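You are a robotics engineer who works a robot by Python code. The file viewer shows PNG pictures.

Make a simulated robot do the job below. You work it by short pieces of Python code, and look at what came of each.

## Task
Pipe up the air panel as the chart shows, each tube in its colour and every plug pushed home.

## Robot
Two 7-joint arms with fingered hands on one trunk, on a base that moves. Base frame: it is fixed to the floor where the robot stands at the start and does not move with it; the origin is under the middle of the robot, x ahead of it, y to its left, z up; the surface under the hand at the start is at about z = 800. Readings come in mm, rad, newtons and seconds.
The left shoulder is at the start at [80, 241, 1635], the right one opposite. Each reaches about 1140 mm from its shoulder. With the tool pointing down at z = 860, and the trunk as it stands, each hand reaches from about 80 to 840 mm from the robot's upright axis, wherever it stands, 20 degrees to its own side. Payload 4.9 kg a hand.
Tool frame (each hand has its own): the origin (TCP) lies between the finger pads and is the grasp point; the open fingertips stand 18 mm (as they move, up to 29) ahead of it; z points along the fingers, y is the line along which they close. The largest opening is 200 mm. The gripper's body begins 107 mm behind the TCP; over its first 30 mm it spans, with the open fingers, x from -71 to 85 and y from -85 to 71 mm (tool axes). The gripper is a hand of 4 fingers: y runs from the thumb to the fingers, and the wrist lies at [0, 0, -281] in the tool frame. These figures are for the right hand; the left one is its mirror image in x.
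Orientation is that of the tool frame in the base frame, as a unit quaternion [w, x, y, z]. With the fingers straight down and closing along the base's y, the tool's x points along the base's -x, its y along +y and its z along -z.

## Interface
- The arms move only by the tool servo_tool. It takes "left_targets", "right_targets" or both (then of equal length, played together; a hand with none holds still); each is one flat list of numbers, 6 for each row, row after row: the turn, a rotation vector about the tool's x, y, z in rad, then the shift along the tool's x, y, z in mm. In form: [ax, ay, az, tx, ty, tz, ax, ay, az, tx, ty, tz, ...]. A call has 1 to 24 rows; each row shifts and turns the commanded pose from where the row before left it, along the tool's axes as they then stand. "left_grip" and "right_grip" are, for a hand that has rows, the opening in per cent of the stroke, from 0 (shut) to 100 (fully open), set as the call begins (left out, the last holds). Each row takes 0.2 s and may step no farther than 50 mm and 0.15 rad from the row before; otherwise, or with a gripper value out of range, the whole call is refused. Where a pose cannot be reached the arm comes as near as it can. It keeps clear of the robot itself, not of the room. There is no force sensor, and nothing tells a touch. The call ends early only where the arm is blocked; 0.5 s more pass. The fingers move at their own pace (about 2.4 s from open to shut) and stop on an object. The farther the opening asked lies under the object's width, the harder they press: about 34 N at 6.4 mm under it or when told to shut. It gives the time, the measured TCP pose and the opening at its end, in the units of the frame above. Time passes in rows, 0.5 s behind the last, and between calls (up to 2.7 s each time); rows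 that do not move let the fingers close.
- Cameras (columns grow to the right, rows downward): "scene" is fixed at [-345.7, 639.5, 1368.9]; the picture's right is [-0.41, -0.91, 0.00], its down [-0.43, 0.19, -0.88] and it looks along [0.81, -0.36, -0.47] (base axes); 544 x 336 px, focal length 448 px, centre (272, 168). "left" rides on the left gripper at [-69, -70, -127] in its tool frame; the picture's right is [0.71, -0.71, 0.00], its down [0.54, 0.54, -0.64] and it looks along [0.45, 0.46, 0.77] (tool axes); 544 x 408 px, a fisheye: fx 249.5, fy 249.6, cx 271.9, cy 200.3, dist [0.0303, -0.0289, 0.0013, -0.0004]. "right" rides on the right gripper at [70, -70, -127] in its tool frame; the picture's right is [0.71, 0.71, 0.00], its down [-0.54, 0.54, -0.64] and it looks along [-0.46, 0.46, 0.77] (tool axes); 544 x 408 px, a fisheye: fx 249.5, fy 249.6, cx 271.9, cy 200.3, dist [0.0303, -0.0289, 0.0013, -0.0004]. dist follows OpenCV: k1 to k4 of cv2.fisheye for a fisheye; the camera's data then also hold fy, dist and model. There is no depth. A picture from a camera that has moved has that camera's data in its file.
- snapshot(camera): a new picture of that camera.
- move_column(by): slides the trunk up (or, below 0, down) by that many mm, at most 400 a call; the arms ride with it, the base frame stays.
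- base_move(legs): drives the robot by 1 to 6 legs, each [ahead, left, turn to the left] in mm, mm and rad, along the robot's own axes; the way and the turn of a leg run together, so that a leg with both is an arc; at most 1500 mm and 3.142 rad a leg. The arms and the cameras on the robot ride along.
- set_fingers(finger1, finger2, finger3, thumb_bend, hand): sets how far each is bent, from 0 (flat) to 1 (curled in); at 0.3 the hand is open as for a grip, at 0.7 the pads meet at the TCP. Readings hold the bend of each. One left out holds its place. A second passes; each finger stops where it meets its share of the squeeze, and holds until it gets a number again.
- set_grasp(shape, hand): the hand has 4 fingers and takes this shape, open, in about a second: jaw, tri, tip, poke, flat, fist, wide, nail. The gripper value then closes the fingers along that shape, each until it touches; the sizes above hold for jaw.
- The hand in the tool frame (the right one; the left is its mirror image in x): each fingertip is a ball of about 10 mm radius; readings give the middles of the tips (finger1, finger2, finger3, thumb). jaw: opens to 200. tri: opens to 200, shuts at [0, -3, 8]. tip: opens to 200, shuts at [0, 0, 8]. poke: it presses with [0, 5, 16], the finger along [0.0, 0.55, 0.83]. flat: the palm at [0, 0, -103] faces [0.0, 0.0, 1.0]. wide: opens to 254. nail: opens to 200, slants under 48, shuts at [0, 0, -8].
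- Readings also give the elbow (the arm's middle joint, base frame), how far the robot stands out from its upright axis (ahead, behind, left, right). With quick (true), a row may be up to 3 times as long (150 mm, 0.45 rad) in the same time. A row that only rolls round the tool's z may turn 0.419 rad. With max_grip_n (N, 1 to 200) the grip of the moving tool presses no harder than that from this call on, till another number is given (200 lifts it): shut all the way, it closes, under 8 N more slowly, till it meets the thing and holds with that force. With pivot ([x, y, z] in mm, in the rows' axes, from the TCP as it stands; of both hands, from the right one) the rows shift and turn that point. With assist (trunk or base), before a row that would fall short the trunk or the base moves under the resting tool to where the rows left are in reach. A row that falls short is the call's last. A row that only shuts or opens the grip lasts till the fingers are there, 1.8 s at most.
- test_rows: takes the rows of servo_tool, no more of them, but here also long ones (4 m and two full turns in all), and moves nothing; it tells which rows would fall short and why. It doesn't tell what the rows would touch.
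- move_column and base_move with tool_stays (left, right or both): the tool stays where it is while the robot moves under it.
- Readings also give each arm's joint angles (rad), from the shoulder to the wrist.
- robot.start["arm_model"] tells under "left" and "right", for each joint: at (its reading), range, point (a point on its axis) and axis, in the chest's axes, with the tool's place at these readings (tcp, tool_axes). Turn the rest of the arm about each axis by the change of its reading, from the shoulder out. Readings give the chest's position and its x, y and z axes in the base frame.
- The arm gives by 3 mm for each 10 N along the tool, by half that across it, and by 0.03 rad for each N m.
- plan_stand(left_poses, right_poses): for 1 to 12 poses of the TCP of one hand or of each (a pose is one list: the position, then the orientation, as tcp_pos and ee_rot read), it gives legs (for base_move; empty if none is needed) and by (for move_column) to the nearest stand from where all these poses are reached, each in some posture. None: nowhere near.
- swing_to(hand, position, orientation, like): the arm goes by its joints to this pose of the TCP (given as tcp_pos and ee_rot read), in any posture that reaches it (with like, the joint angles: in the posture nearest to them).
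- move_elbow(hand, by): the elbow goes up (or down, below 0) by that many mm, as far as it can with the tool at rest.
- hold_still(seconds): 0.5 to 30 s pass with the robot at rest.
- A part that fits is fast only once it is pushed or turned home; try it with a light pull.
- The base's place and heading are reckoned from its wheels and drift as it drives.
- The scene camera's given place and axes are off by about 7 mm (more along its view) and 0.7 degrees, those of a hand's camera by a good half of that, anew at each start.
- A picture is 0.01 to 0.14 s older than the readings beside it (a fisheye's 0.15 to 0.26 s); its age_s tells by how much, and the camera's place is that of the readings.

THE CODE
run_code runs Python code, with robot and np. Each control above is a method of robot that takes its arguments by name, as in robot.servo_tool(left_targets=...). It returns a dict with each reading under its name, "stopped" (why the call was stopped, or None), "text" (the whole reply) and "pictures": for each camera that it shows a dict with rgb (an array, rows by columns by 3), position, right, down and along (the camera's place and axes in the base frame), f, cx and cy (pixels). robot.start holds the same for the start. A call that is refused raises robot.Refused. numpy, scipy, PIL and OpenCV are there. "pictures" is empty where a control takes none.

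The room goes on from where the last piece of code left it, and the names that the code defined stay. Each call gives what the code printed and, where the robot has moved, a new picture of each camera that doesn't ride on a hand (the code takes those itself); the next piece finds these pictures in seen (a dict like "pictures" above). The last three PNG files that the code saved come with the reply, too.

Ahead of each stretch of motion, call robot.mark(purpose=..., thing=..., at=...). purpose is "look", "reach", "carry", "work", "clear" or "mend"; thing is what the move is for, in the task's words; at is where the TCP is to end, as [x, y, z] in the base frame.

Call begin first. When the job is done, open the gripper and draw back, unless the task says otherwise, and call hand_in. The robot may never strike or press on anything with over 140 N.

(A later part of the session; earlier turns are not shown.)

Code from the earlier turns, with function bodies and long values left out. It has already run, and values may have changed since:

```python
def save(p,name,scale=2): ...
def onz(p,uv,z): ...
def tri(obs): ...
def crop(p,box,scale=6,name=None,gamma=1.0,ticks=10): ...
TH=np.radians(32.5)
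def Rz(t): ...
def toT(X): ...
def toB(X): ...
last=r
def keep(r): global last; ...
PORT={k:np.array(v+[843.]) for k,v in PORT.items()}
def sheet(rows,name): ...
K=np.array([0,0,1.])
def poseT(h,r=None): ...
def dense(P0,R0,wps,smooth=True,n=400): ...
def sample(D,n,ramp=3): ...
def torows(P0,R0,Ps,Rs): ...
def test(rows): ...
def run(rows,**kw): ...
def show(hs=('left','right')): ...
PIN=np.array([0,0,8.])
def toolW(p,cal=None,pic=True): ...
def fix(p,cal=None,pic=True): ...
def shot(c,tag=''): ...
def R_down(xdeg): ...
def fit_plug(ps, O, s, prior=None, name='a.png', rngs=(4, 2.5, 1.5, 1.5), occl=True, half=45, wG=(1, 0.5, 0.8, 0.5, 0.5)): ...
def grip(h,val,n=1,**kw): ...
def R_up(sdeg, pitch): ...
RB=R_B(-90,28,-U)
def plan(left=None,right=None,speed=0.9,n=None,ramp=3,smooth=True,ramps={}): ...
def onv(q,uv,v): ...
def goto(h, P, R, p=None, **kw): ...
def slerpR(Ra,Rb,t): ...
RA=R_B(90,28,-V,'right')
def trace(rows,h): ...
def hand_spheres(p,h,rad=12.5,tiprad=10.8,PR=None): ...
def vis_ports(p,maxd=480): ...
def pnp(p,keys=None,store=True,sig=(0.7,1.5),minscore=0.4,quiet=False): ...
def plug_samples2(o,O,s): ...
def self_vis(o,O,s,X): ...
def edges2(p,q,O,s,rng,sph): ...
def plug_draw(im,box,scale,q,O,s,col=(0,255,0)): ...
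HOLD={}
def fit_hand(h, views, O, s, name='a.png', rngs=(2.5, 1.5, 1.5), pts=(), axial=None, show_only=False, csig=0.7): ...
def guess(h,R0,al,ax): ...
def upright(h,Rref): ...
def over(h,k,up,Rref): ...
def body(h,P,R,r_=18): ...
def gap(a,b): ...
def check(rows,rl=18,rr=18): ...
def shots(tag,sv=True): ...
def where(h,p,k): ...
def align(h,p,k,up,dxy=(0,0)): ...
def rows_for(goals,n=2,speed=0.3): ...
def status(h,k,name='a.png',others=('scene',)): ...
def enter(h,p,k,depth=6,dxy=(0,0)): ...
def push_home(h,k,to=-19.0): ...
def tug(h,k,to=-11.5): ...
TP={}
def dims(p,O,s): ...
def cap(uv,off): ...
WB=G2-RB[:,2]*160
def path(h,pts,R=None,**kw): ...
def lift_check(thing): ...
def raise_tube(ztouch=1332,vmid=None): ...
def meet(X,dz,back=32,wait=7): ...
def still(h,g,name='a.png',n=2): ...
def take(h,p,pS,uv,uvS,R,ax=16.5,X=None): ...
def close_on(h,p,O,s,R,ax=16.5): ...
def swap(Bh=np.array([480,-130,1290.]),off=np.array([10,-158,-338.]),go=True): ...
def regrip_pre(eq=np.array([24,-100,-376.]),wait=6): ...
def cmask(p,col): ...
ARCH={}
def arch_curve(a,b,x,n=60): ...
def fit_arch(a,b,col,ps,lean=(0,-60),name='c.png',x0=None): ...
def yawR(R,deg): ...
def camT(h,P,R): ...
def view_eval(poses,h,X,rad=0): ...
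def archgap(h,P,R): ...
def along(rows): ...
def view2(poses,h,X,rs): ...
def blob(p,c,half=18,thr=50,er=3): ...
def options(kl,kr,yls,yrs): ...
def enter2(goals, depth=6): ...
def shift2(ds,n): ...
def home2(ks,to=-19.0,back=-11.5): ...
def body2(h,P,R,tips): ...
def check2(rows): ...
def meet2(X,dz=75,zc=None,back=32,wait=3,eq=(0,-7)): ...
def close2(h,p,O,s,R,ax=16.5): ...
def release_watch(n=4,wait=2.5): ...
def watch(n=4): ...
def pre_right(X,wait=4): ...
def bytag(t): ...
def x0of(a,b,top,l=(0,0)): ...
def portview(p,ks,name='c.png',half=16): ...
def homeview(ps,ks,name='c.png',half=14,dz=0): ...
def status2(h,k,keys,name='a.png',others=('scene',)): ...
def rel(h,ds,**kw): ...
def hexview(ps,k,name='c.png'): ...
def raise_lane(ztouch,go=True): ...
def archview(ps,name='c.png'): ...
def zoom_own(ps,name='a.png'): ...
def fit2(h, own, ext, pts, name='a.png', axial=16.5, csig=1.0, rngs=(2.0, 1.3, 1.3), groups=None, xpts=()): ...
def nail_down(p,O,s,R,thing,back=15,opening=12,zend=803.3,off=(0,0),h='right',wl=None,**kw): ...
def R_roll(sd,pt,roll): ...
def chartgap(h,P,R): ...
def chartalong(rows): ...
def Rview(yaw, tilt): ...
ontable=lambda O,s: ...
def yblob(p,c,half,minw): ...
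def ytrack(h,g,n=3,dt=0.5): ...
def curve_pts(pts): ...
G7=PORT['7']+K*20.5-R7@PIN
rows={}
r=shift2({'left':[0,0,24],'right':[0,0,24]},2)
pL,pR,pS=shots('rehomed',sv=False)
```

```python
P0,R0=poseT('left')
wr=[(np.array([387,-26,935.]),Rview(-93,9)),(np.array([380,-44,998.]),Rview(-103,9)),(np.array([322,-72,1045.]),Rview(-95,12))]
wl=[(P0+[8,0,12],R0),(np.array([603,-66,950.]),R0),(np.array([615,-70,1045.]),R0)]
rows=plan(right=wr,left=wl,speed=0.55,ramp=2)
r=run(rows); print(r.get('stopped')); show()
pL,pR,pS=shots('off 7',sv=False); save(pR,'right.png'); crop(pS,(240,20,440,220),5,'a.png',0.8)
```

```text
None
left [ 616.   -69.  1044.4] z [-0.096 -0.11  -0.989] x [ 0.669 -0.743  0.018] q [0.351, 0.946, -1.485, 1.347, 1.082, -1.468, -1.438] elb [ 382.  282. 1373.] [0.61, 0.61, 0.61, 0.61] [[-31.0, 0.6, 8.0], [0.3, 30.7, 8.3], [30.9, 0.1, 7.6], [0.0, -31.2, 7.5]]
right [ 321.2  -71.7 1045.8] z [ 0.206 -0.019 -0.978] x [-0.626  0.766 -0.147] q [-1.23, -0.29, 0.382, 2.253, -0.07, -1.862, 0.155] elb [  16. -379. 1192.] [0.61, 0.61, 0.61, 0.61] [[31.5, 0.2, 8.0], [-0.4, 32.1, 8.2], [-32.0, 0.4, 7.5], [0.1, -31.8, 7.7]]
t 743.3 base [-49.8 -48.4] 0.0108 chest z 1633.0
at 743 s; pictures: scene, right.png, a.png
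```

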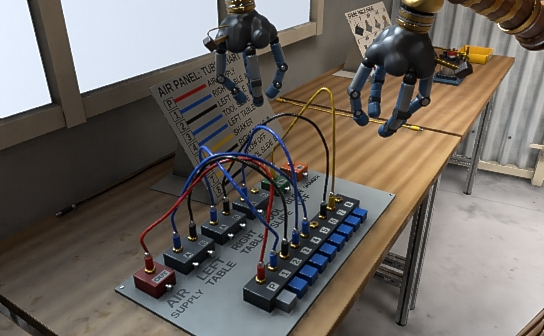

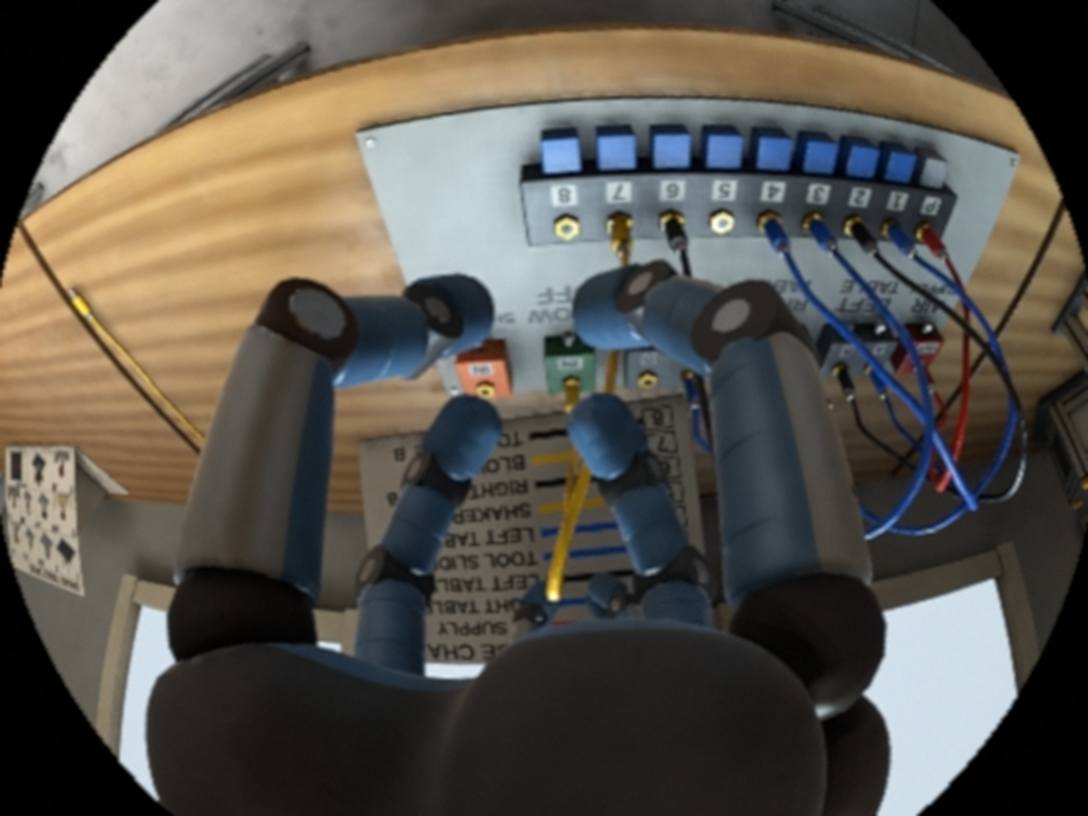

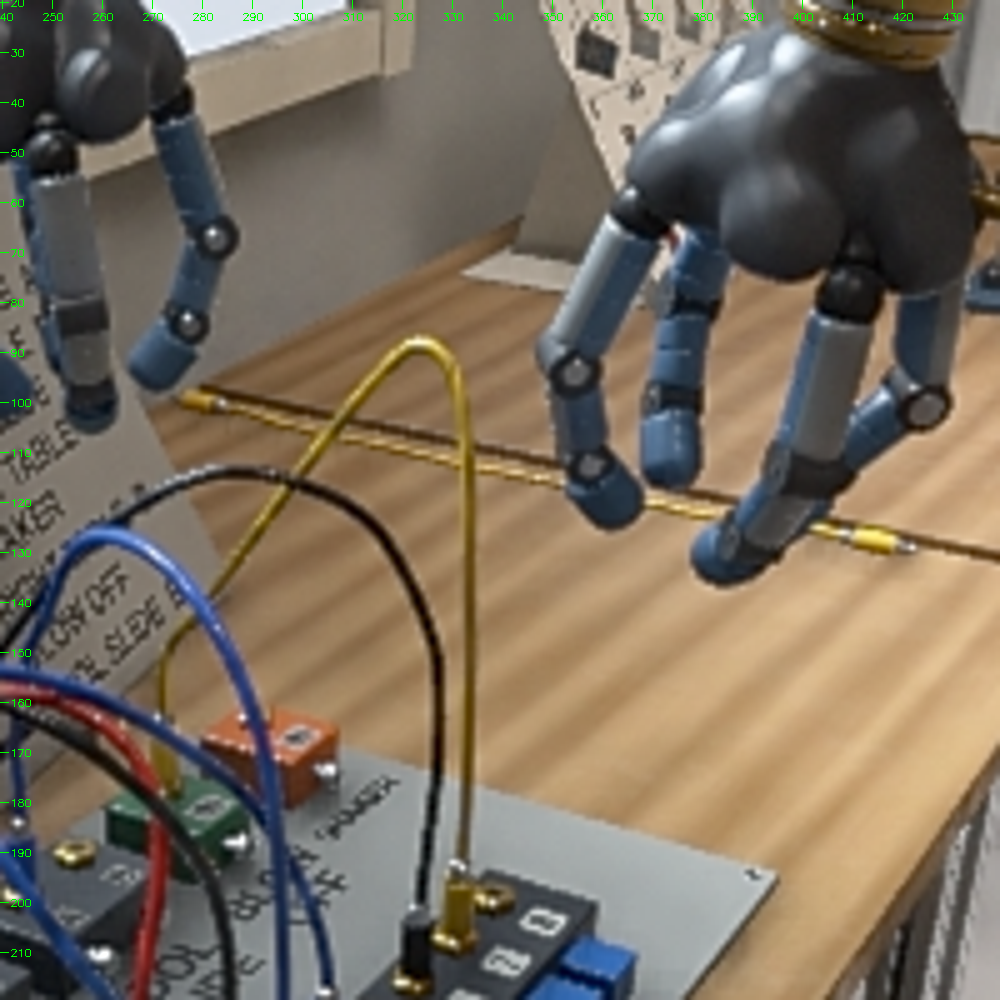

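```python
A,B=PORT['7'],PORT['BO']
ARCH[('7','BO')]=curve_pts([A+K*38,A+[0,-2,85],[398,-32,1005],[420,-56,1065],[442,-73,1082],[468,-78,1060],[515,-72,990],B+[-4,0,80],B+K*38])
P0,R0=poseT('left'); P1,R1=poseT('right'); O,s=TP['ye2']; az=182.3; Pn=np.array([O[0]+15,O[1],868.])
wl=[(np.array([612,-80,1095.]),slerpR(R0,RB,0.35)),(np.array([580,-130,1130.]),RB)]
wr=[(np.array([322,-220,1030.]),slerpR(R1,R_down(az),0.2)),(np.array([370,-500,950.]),slerpR(R1,R_down(az),0.8)),(Pn,R_down(az))]
rows=plan(left=wl,right=wr,speed=0.9,ramp=3); check(rows,31,31); along(rows); test(rows)
robot.mark(purpose="reach",thing="yellow tube for port 5",at=toB(Pn).round().tolist())
r=run(rows,right_grip=28); print(r.get('stopped')); keep(robot.hold_still(seconds=0.5)); show()
pL,pR,pS=shots('over ye2',sv=False); save(pR,'right.png'); save(pL,'left.png')
TP['ye2']=fit_plug([pR],*TP['ye2'],ontable,rngs=(2.5,1.5,1.2))
```

```text
dist [295, 303, 332, 370, 413, 461, 516, 570, 593] gap [188, 194, 219, 253, 292, 328, 372, 416, 429]
left arch gap [89, 98, 103, 106, 109, 114, 111, 103, 100]
right arch gap [54, 83, 139, 201, 263, 330, 398, 462, 488]
17 rows; every row is in reach
left fingertips at the last pose, as now bent (base frame): [[552.0, 171.0, 1133.0], [589.0, 194.0, 1133.0], [568.0, 227.0, 1113.0], [532.0, 203.0, 1112.0]]
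right fingertips at the last pose, as now bent (base frame): [[651.0, -335.0, 860.0], [659.0, -290.0, 860.0], [704.0, -298.0, 860.0], [696.0, -342.0, 860.0]]
None
left [ 580.  -130.8 1130. ] z [ 0.001 -0.468 -0.884] x [ 0.705  0.627 -0.331] q [0.487, 0.66, -1.229, 1.686, 0.953, -1.485, 0.122] elb [ 295.  300. 1288.] [0.61, 0.61, 0.61, 0.61] [[-31.0, 0.6, 8.0], [0.3, 30.7, 8.3], [30.9, 0.1, 7.6], [0.0, -31.2, 7.5]]
right [ 401.4 -630.1  868.6] z [ 0.002 -0.001 -1.   ] x [-0.999 -0.047 -0.002] q [-1.463, -0.923, 1.103, 1.464, 0.901, -1.129, -1.508] elb [  31. -632. 1350.] [0.59, 0.59, 0.59, 0.59] [[38.2, -0.3, 7.7], [0.8, 38.3, 7.8], [-37.6, 0.4, 8.1], [0.3, -38.1, 8.3]]
t 748.4 base [-49.8 -48.4] 0.0108 chest z 1633.2
plug O [ 384.59 -630.61  807.22] s [-0.999 -0.039  0.002] sd [0.18 0.16 0.15] [0.7 0.5] n [39] cost 6.1
at 748 s; pictures: scene, right.png, left.png, a.png
```

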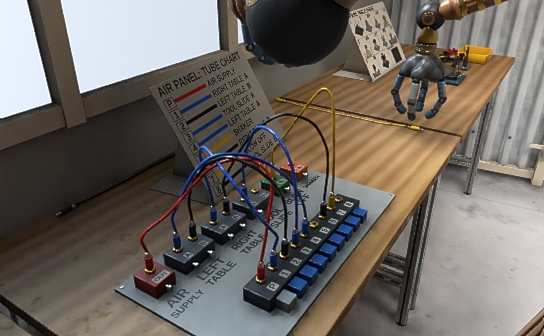

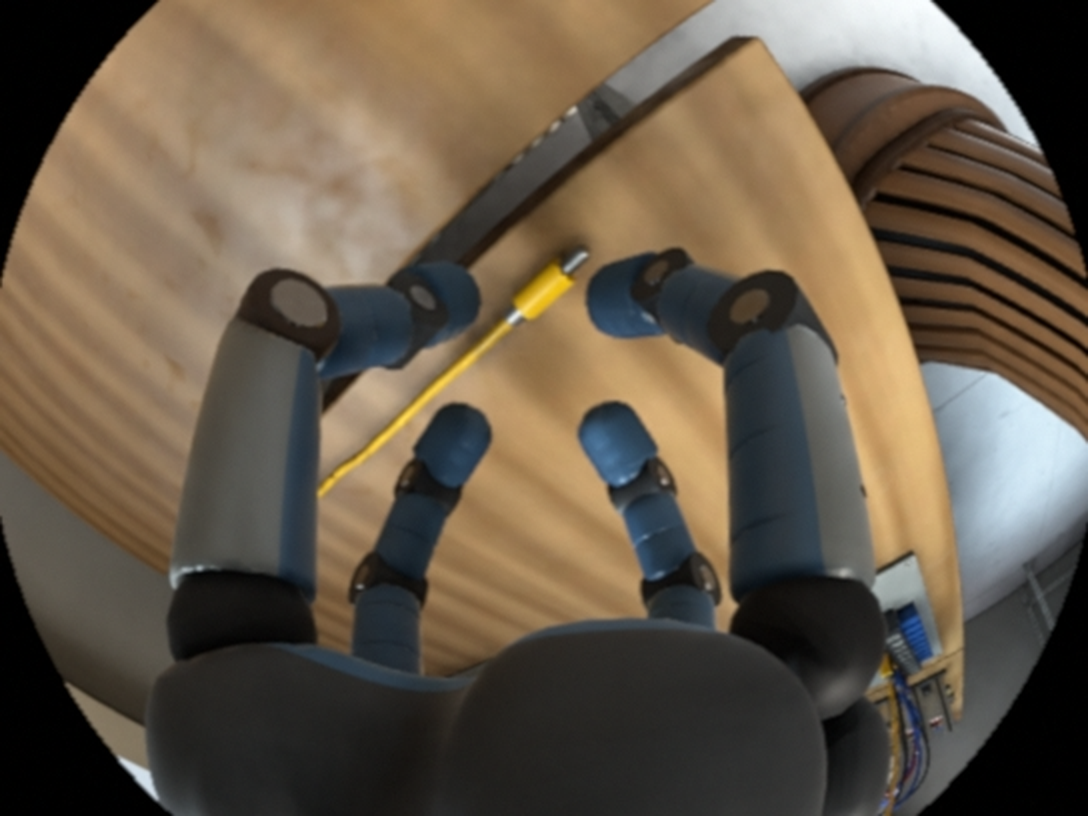

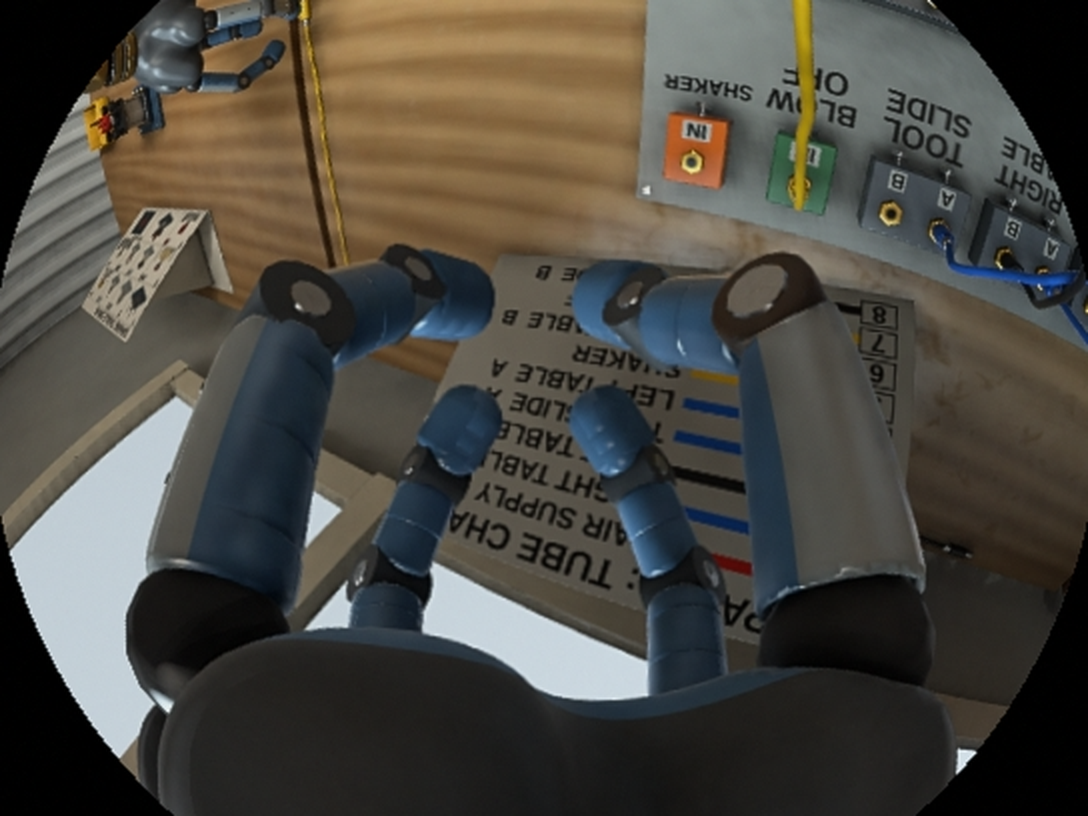

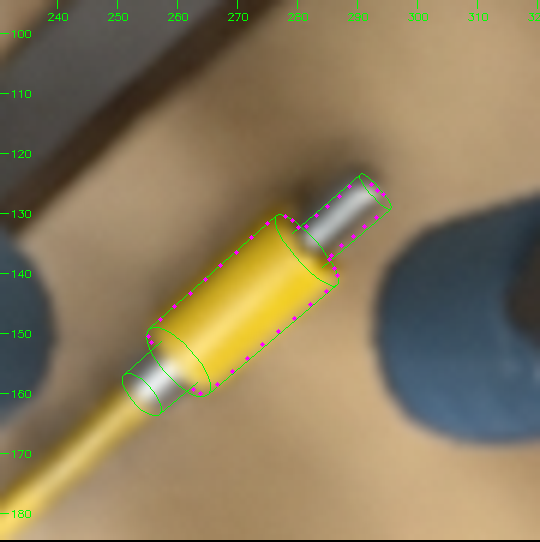

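```python
print([toT(onz(fix(pR),uv,800.8)).round(1) for uv in((245,124),(280,97))])
O,s=TP['ye2']; az=np.degrees(np.arctan2(s[1],s[0]))%360
wl=[(np.array([530,-185,1095.]),RB),(WB,RB)]
p=nail_down(pR,O,s,R_down(az),"yellow tube's plug",back=15,opening=12,zend=803.3,wl=wl); show()
```

```text
[array([ 401.7, -658. ,  800.8]), array([ 363.9, -655.7,  800.8])]
[[259.0, -634.9, 810.1], [398.9, -612.9, 814.3], [543.3, -624.9, 814.6], [400.0, -650.3, 813.6]] [ 399.2 -629.9  803. ] [ 399.6 -630.   807.2] 24.5
left [ 483.3 -199.9 1046.4] z [ 0.003 -0.468 -0.883] x [ 0.706  0.626 -0.33 ] q [0.497, 0.469, -1.379, 1.728, 0.745, -1.389, 0.188] elb [ 230.  261. 1238.] [0.61, 0.61, 0.61, 0.61] [[-31.0, 0.6, 8.0], [0.3, 30.7, 8.3], [30.9, 0.1, 7.6], [0.0, -31.2, 7.5]]
right [ 399.1 -630.4  802.3] z [ 0.007  0.002 -1.   ] x [-0.999 -0.036 -0.007] q [-1.529, -0.841, 1.107, 1.265, 0.895, -1.018, -1.574] elb [  52. -610. 1322.] [0.0, 0.73, 0.0, 0.6] [[140.3, 0.1, -7.8], [-0.4, 17.0, -11.3], [-144.2, -0.2, -10.9], [-0.1, -20.4, -10.6]]
t 753.0 base [-49.8 -48.4] 0.0108 chest z 1633.9
at 753 s; pictures: scene, b.png
```

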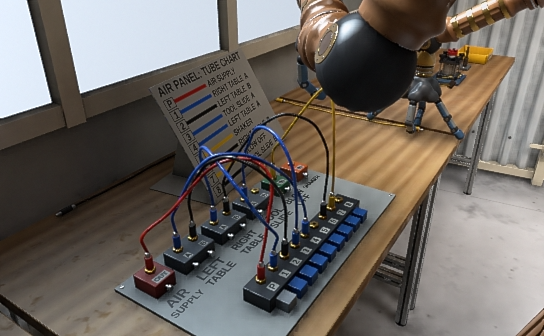

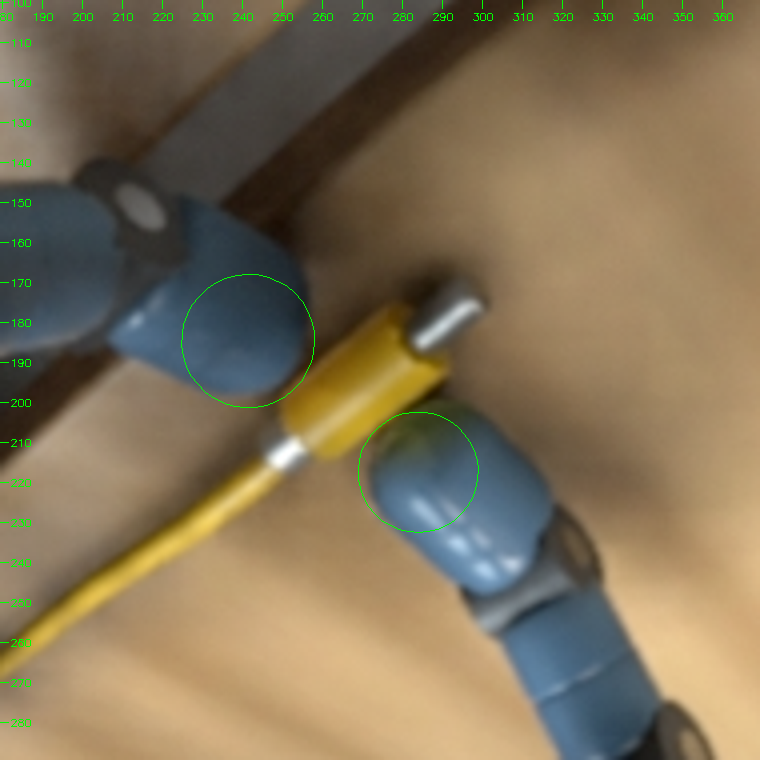

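```python
r=grip('right',0,max_grip_n=5); print(last['right_gripper_width'],last['right_fingertips'])
w=lift_check("yellow tube for port 5")
```

```text
8.3 [[146.2, -0.3, -12.7], [-0.4, 14.7, -7.0], [-146.2, 0.2, -13.8], [0.1, -14.4, -7.3]]
width 9.1 [[120.8, 0.4, 3.2], [0.1, 14.6, -8.0], [-123.0, -0.4, 3.0], [0.1, -14.0, -8.3]]
at 755 s; pictures: scene, a.png
```

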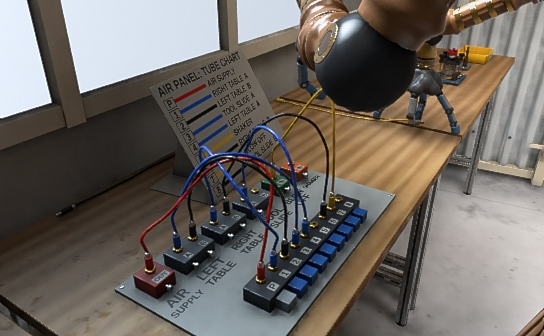

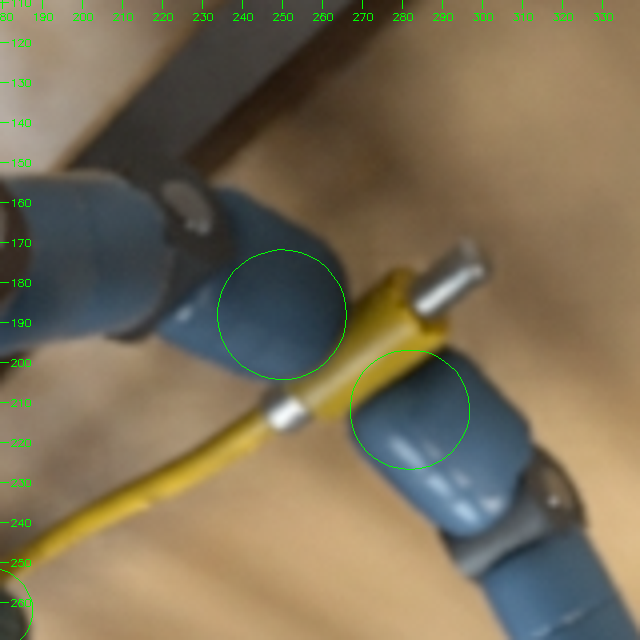

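```python
P,R=poseT('right'); zt=1324
wps=[(np.array([P[0]+22,-615,950.]),R_up(165,8)),(np.array([440,-585,1170.]),R_up(128,38)),(np.array([475,-530,zt+22]),R_up(103,68)),(np.array([480,-370,zt+26]),R_up(95,78)),(np.array([480,-295,zt]),R_up(95,78))]
rows=plan(right=wps,speed=0.95); check2(rows); t=robot.test_rows(right_targets=[float(x) for x in rows['right'][:24].ravel()])['text']; print(len(rows['right']),t[:100])
if t.startswith('every row is in reach'):
    r=run(rows,max_grip_n=8); print(r.get('stopped'),last['right_gripper_width']); keep(robot.hold_still(seconds=1.0)); show()
    pL,pR,pS=shots('lifted ye2',sv=False)
    sheet([[crop(pL,(230,30,330,130),6,None,0.8),crop(pS,(310,110,385,185),8,None,0.8)]],'a.png')
```

```text
gap [333, 315, 306, 311, 293, 307, 339, 355, 270, 173, 108]
22 every row is in reach
right fingertips at the last pose, as now bent (base frame): [[545.0, 31.0, 14
None 9.0
left [ 483.5 -199.9 1046.4] z [-0.001 -0.467 -0.884] x [ 0.704  0.627 -0.332] q [0.497, 0.469, -1.379, 1.724, 0.744, -1.388, 0.188] elb [ 231.  260. 1240.] [0.61, 0.61, 0.61, 0.61] [[-31.0, 0.6, 8.0], [0.3, 30.7, 8.3], [30.9, 0.1, 7.6], [0.0, -31.2, 7.5]]
right [ 479.4 -295.9 1323.2] z [-0.086  0.975 -0.206] x [-0.019  0.205  0.978] q [-1.623, -0.812, 1.637, 1.794, 2.18, -1.525, 0.211] elb [  92. -608. 1331.] [0.26, 0.73, 0.26, 0.63] [[115.6, -0.5, 6.3], [0.7, 14.4, -8.1], [-116.3, 0.9, 6.1], [0.2, -13.8, -8.0]]
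t 761.1 base [-49.8 -48.4] 0.0108 chest z 1634.3
at 761 s; pictures: scene, a.png
```

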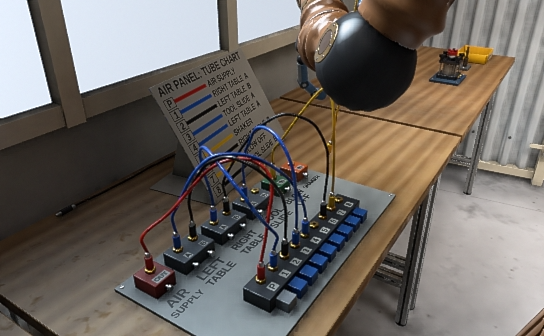

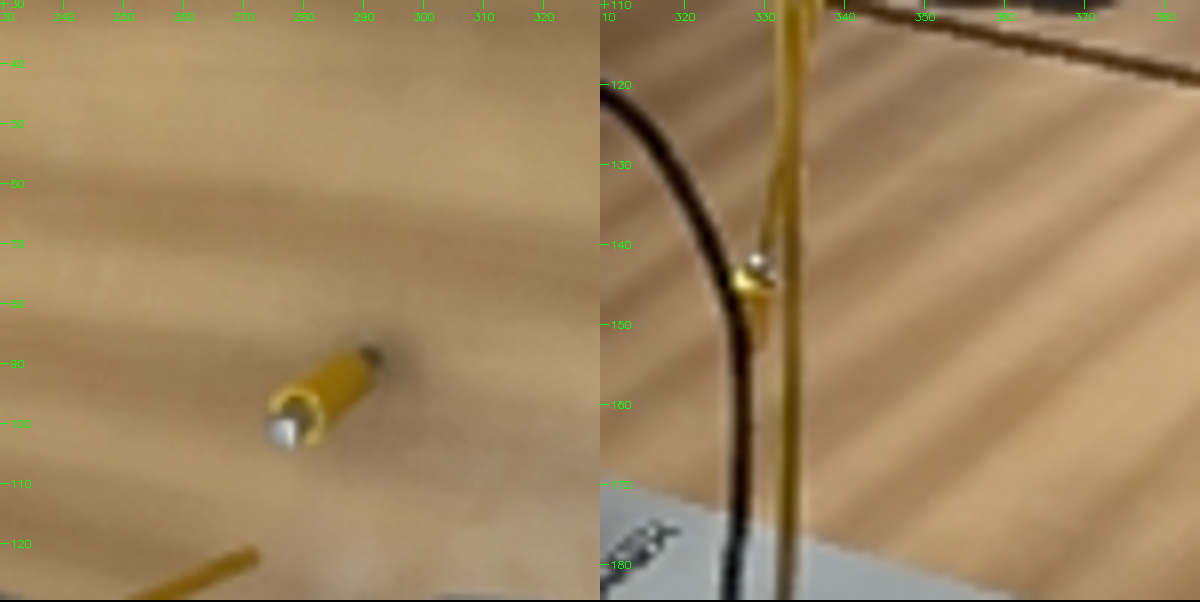

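```python
ims=[]
for i in range(2):
    if i: keep(robot.hold_still(seconds=0.5))
    pL=shot('left','lifted ye2'); pS=shot('scene','lifted ye2'); ims.append([crop(pL,(230,30,330,130),5,None,0.8),crop(pS,(310,120,372,182),8,None,0.8)[:496]])
sheet([[a[:496],b] for a,b in ims],'a.png')
```

```text
at 763 s; pictures: scene, a.png
```

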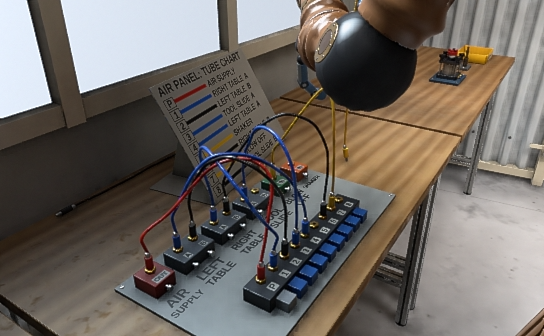

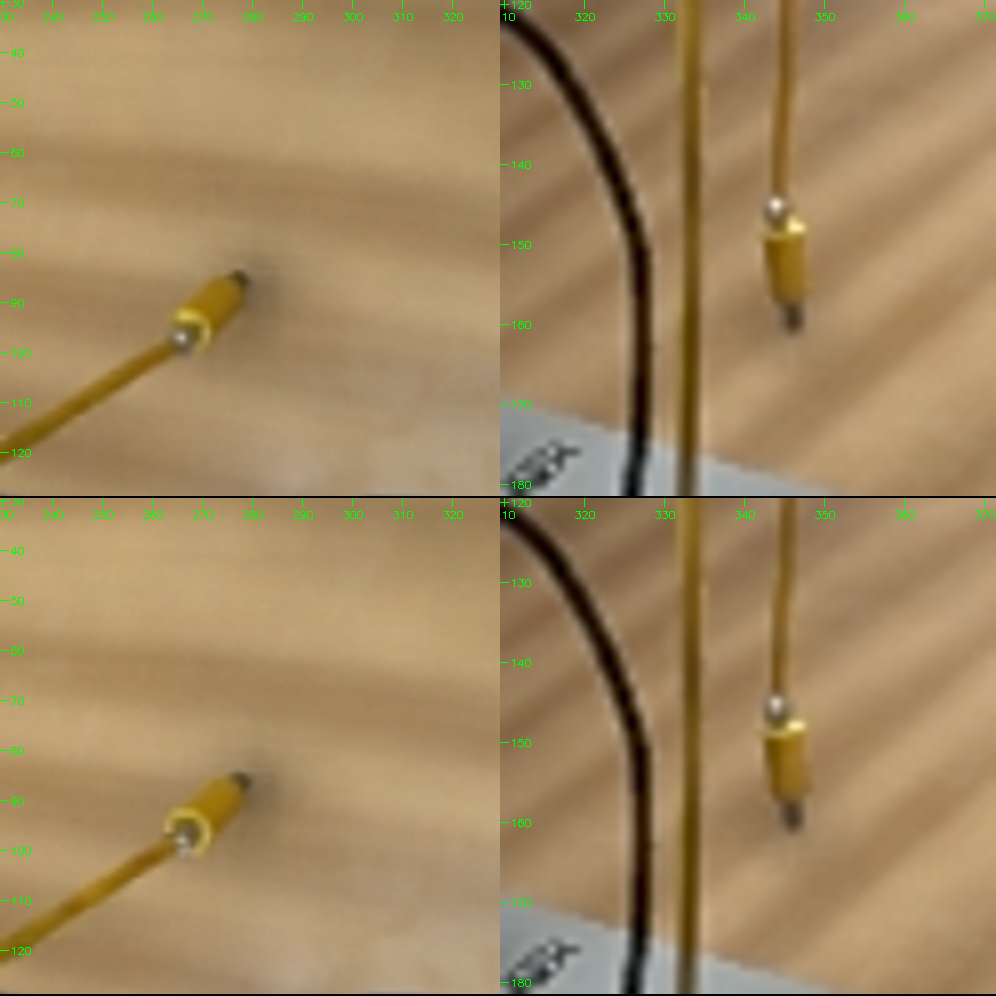

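```python
X,e=tri([(fix(pL),(271.3,91.7)),(fix(pS),(345.2,152.7))]); X=toT(X); print(X.round(1),e)
g=meet2(np.array([X[0],X[1],X[2]-6])); pL,pS=still('left',g); show()
```

```text
[ 489.8 -313.8  823.9] [array([0. , 0.1]), array([0.1, 0. ])]
left [ 490.2 -295.   930.5] z [ 0.001 -0.47  -0.883] x [ 0.708  0.624 -0.332] q [0.113, 0.534, -1.274, 1.292, 0.777, -1.051, 0.188] elb [ 268.  184. 1254.] [0.57, 0.57, 0.57, 0.57] [[-41.8, 0.1, 8.0], [-0.4, 41.9, 7.3], [42.5, 0.2, 7.7], [-0.6, -43.3, 8.5]]
right [ 488.3 -307.  1399.6] z [-0.086  0.975 -0.206] x [-0.019  0.205  0.978] q [-1.676, -0.901, 1.742, 1.843, 2.271, -1.504, 0.318] elb [ 110. -633. 1364.] [0.26, 0.73, 0.26, 0.63] [[115.6, -0.5, 6.3], [0.7, 14.4, -8.1], [-116.3, 0.9, 6.1], [0.2, -13.8, -8.0]]
t 769.1 base [-49.8 -48.4] 0.0108 chest z 1634.3
at 769 s; pictures: scene, a.png
```

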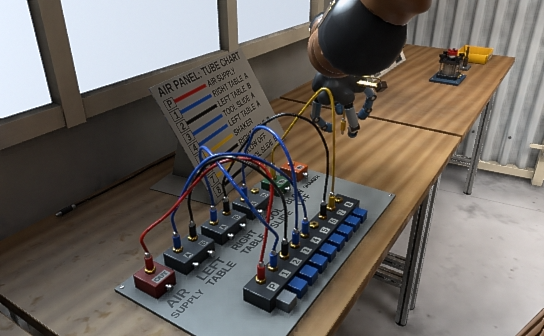

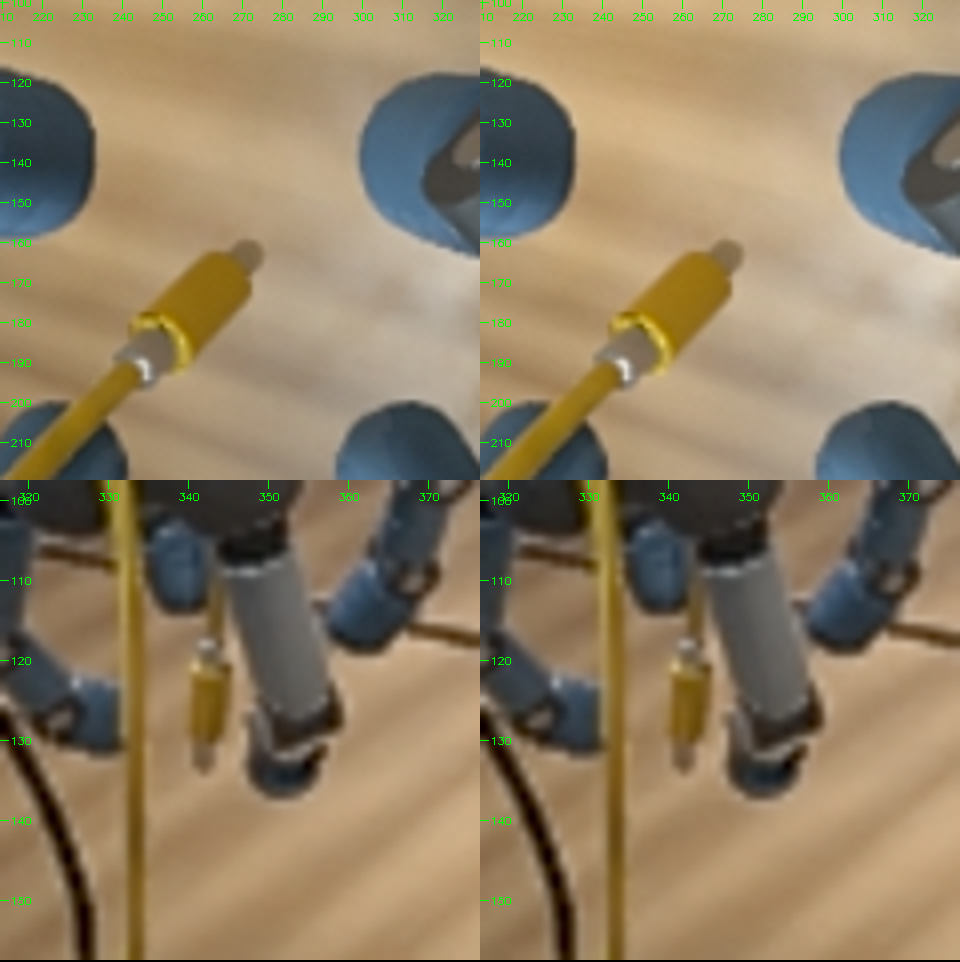

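```python
O,s=take('left',pL,pS,(256.3,177.0),(342.5,125.7),RB)
if abs(O[2]-888)<8 and s[2]<-0.98:
    p=close2('left',pL,O,s,RB); zoom_own([(p,(235,155,295,220))],'c.png')
```

```text
tri [ 509.2 -323.7  896.9] [array([ 0.2, -0.9]), array([-0.2, -0.2])]
plug O [ 506.76 -320.21  888.13] s [ 0.017 -0.02  -1.   ] sd [0.37 0.32 0.49] [1.1 0.7] n [33, 37] cost 9.4
left width 8.6 [[-13.4, -0.3, 8.2], [0.1, 14.0, 7.8], [13.4, 0.9, 7.9], [0.3, -12.9, 8.1]]
at 772 s; pictures: scene, a.png, b.png, c.png
```

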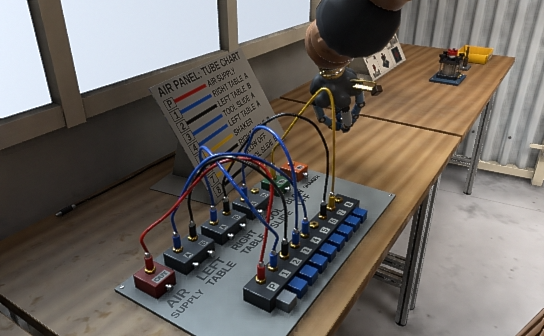

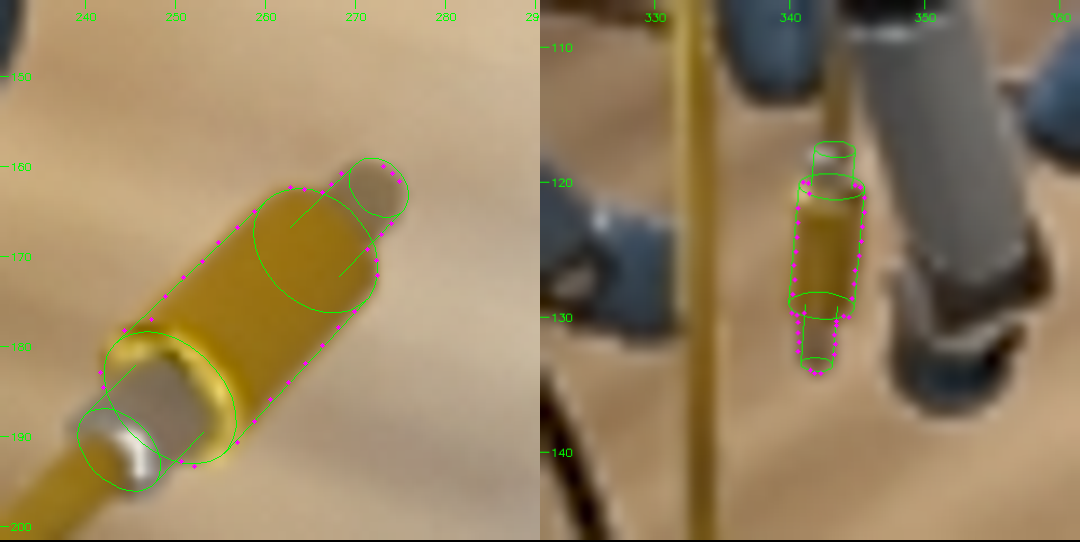

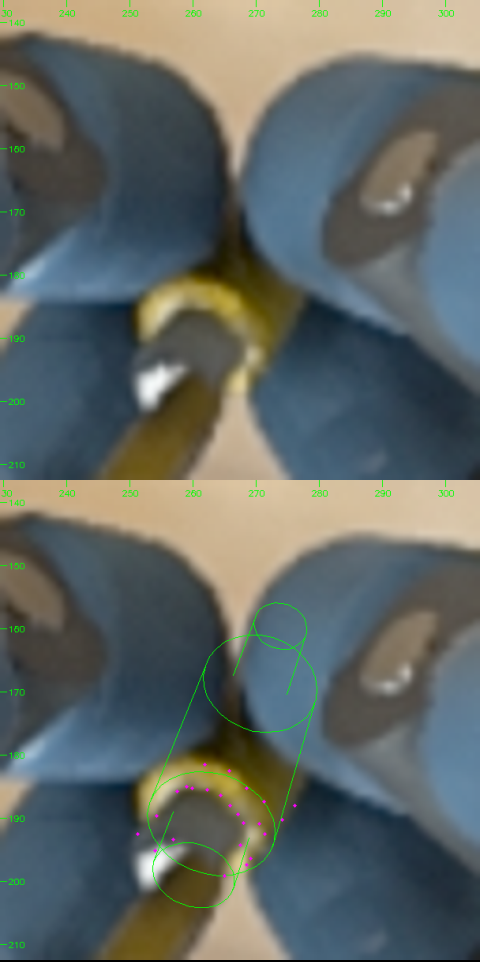

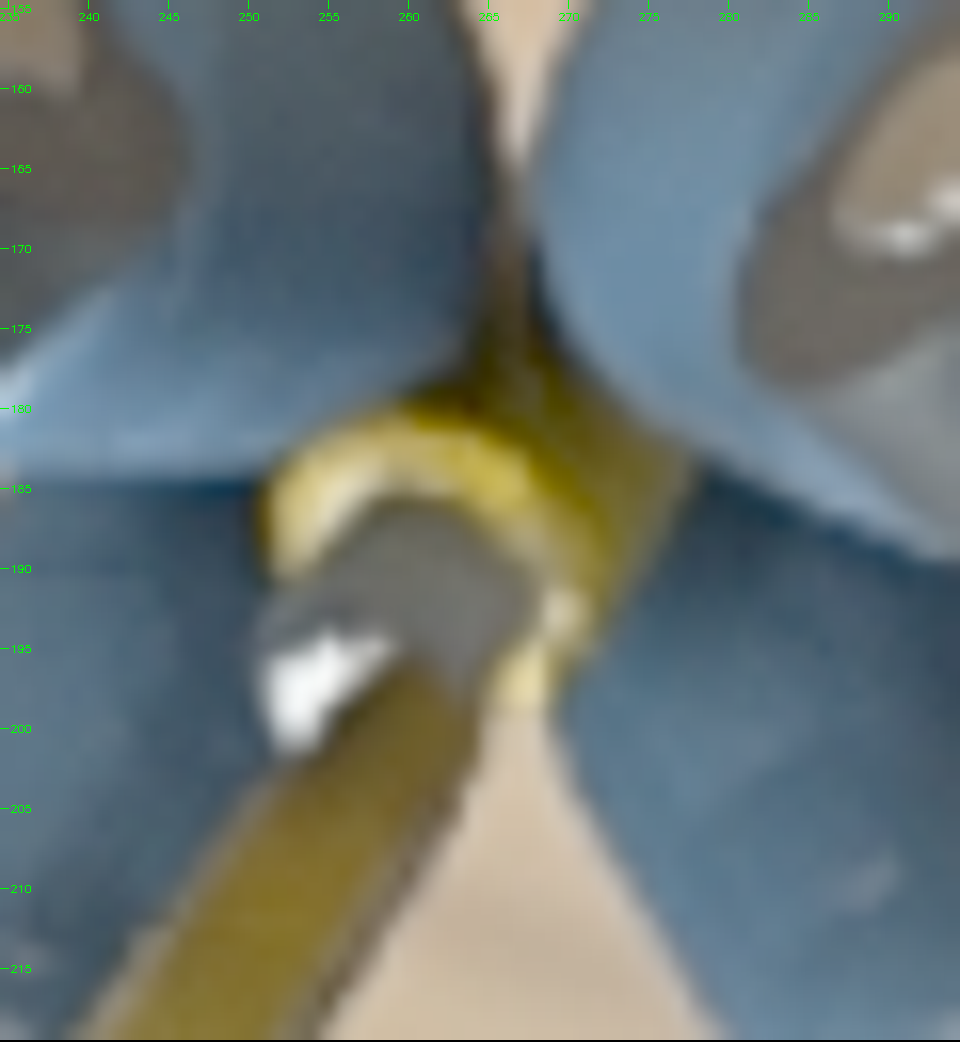

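```python
r=grip('left',0,max_grip_n=14)
rows,PA1=swap(Bh=np.array([432,-178,1290.])); along(rows)
ok=robot.test_rows(**{h+'_targets':[float(x) for x in v[:24].ravel()] for h,v in rows.items()})['text'].startswith('every row')
if ok:
    robot.mark(purpose="carry",thing="yellow tube, turned end for end",at=toB(PA1).round().tolist())
    r=run(rows); print(r.get('stopped'),last['right_gripper_width'],last['left_fingertips']); show()
    W=release_watch(n=2)
```

```text
dist [482, 448, 407, 367, 319, 282, 288, 318, 333, 357, 373] gap [155, 183, 220, 226, 205, 196, 191, 216, 214, 216, 216]
21 rows; every row is in reach
left fingertips at the last pose, as now bent (base frame): [[456.0, 65.0, 1287.0], [473.0, 76.0, 1286.0], [465.0, 91.0, 1278.0], [448.0, 80.0, 1278.0]]
right fingertips at the last pose, as now bent (base frame): [[524.0, -148.0, 908.0], [544.0, -46.0, 963.0], [584.0, 63.0, 985.0], [570.0, -50.0, 954.0]]
left arch gap [92, 92, 78, 74, 81, 100, 120, 137, 162, 192, 206]
right arch gap [374, 405, 438, 451, 436, 415, 402, 387, 333, 266, 236]
None 8.9 [[-14.2, 0.2, 7.2], [-0.3, 13.9, 8.4], [13.9, -0.4, 7.4], [0.0, -14.4, 8.4]]
left [ 429.8 -178.  1288. ] z [ 0.002 -0.468 -0.884] x [ 0.708  0.625 -0.329] q [0.386, 0.672, -1.173, 2.173, 0.963, -1.789, 0.583] elb [ 309.  271. 1293.] [0.69, 0.68, 0.68, 0.68] [[-14.2, 0.2, 7.2], [-0.3, 13.9, 8.4], [13.9, -0.4, 7.4], [0.0, -14.4, 8.4]]
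right [ 443.4 -336.3  951.9] z [-0.002  0.467 -0.884] x [-0.708 -0.625 -0.328] q [-1.466, -0.67, 1.211, 1.728, 1.096, -1.358, -2.149] elb [  44. -554. 1273.] [0.26, 0.74, 0.26, 0.63] [[115.6, -0.5, 6.3], [0.7, 14.4, -8.1], [-116.3, 0.9, 6.1], [0.2, -13.8, -8.0]]
t 780.7 base [-49.8 -48.4] 0.0108 chest z 1635.0
at 789 s; pictures: scene, a.png
```

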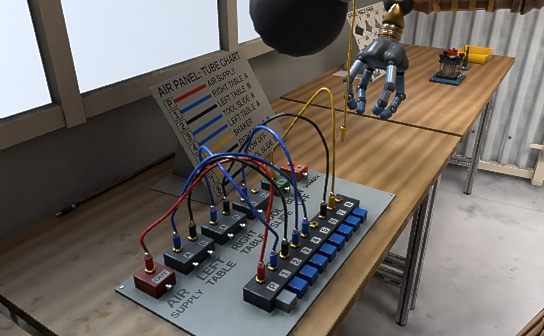

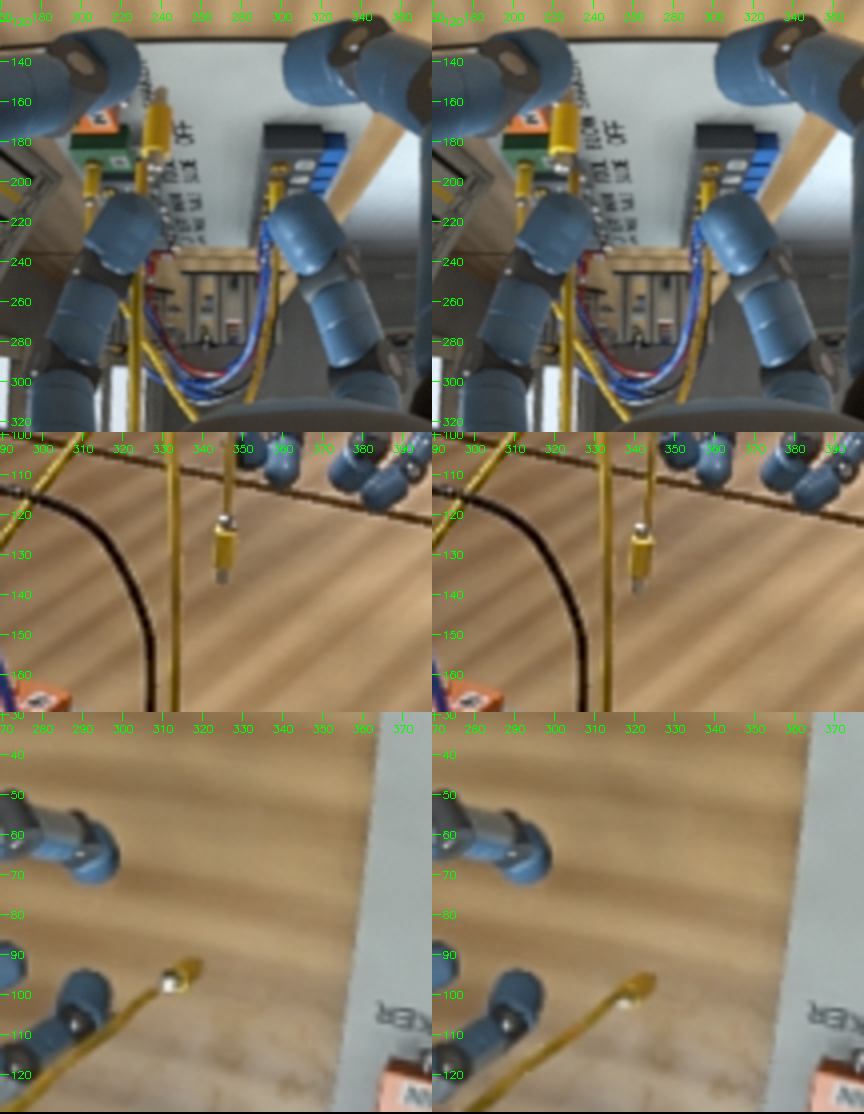

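```python
Xs=[]
for (a,b,c),u in zip(W,[((237.5,174),(345.7,128.2),(316,94.5)),((225.5,174),(341.5,130.5),(321.5,98))]):
    X,e=tri([(fix(a),u[0]),(fix(b),u[1]),(fix(c),u[2])]); Xs.append(toT(X)); print(toT(X).round(1),e)
X=np.mean(Xs,0); print(X)
g=pre_right(X,wait=3); Xs,pR,pS=ytrack('right',X,3); print(last['left_fingertips']); crop(pR,(210,100,330,220),5,'a.png',0.75)
```

```text
[ 475.1 -272.1  914.4] [array([-0.6,  0.5]), array([0.5, 0.3]), array([-0. ,  0.4])]
[ 484.7 -263.2  908.9] [array([ 3.7, -0.1]), array([-0.4,  0.4]), array([-0.9,  1.4])]
[ 479.9233714  -267.63383023  911.63153349]
793.7 [267.4 150.1] [344.1 130.6] [ 480.5 -271.4  907.7] [array([ 0.3, -0.2]), array([-0.1, -0.1])]
794.4 [265.2 154.7] [344.5 129.5] [ 481.  -271.4  911.3] [array([ 1.9, -0.9]), array([-0.6, -0.3])]
795.2 [268.  153.1] [343.1 131.6] [ 480.3 -265.8  907. ] [array([ 0., -0.]), array([-0., -0.])]
[[-14.2, 0.2, 7.2], [-0.8, 14.5, 8.7], [14.6, 1.3, 7.9], [-0.1, -13.2, 8.3]]
at 795 s; pictures: scene, a.png
```

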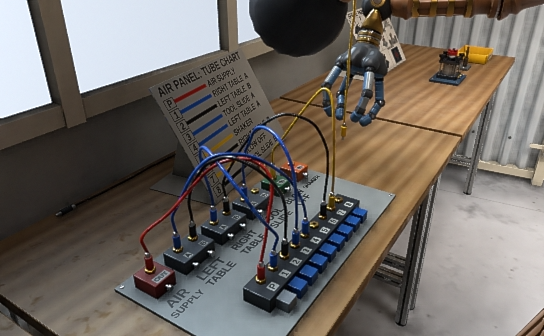

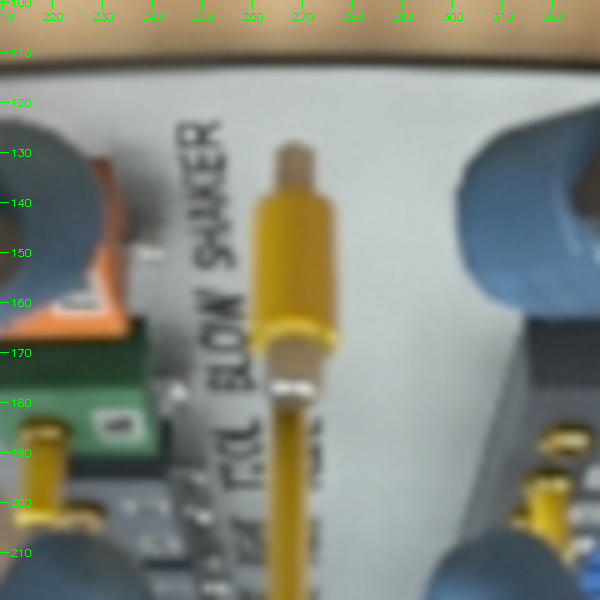

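```python
X0=Xs.mean(0); Xs,pR,pS=ytrack('right',X0,2); X=Xs.mean(0)
if np.linalg.norm(X-X0)<6:
    X=(X*2+X0)/3+1.5*K
    pR=close2('right',pR,X-13*K,-K,RA); r=grip('right',0,max_grip_n=15)
    pL,pR,pS=shots('both held ye2',sv=False); show()
    zoom_own([(pR,(240,150,300,215)),(pL,(235,155,295,220))],'a.png')
```

```text
795.2 [267.2 155.1] [342.7 131.6] [ 480.8 -263.9  907.7] [array([ 0.3, -0.1]), array([-0.1, -0. ])]
798.7 [268.7 150.5] [345.3 130.4] [ 478.6 -272.9  908.6] [array([ 1.4, -0.7]), array([-0.4, -0.2])]
right width 10.8 [[13.0, -0.2, 7.5], [0.0, 14.3, 6.4], [-13.1, 0.4, 7.5], [0.4, -13.3, 7.4]]
right O [ 2.3  -2.54 22.37] s [ 0.149 -0.19   0.971] tilt 13.9 tip [ 4.23 -5.01 34.98] sd tip [0.84 0.85 0.71] sd ang [1.4 1.5] axial 15.6 off [-0.   0.1  0. ] n [31]
left [ 429.7 -177.9 1288. ] z [ 0.002 -0.468 -0.884] x [ 0.708  0.625 -0.329] q [0.386, 0.67, -1.175, 2.175, 0.962, -1.789, 0.583] elb [ 313.  271. 1293.] [0.69, 0.68, 0.69, 0.68] [[-14.2, 0.2, 7.2], [-0.8, 14.5, 8.7], [14.6, 1.3, 7.9], [-0.1, -13.2, 8.3]]
right [ 479.5 -272.3  920.6] z [-0.003  0.467 -0.884] x [-0.706 -0.627 -0.329] q [-1.641, -0.59, 1.274, 1.618, 1.038, -1.299, -2.105] elb [  87. -521. 1256.] [0.69, 0.69, 0.69, 0.68] [[14.3, -0.3, 8.5], [-0.2, 14.3, 7.2], [-13.1, 0.4, 7.5], [0.4, -13.3, 7.4]]
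t 803.4 base [-49.8 -48.4] 0.0108 chest z 1635.0
at 804 s; pictures: scene, b.png, a.png
```

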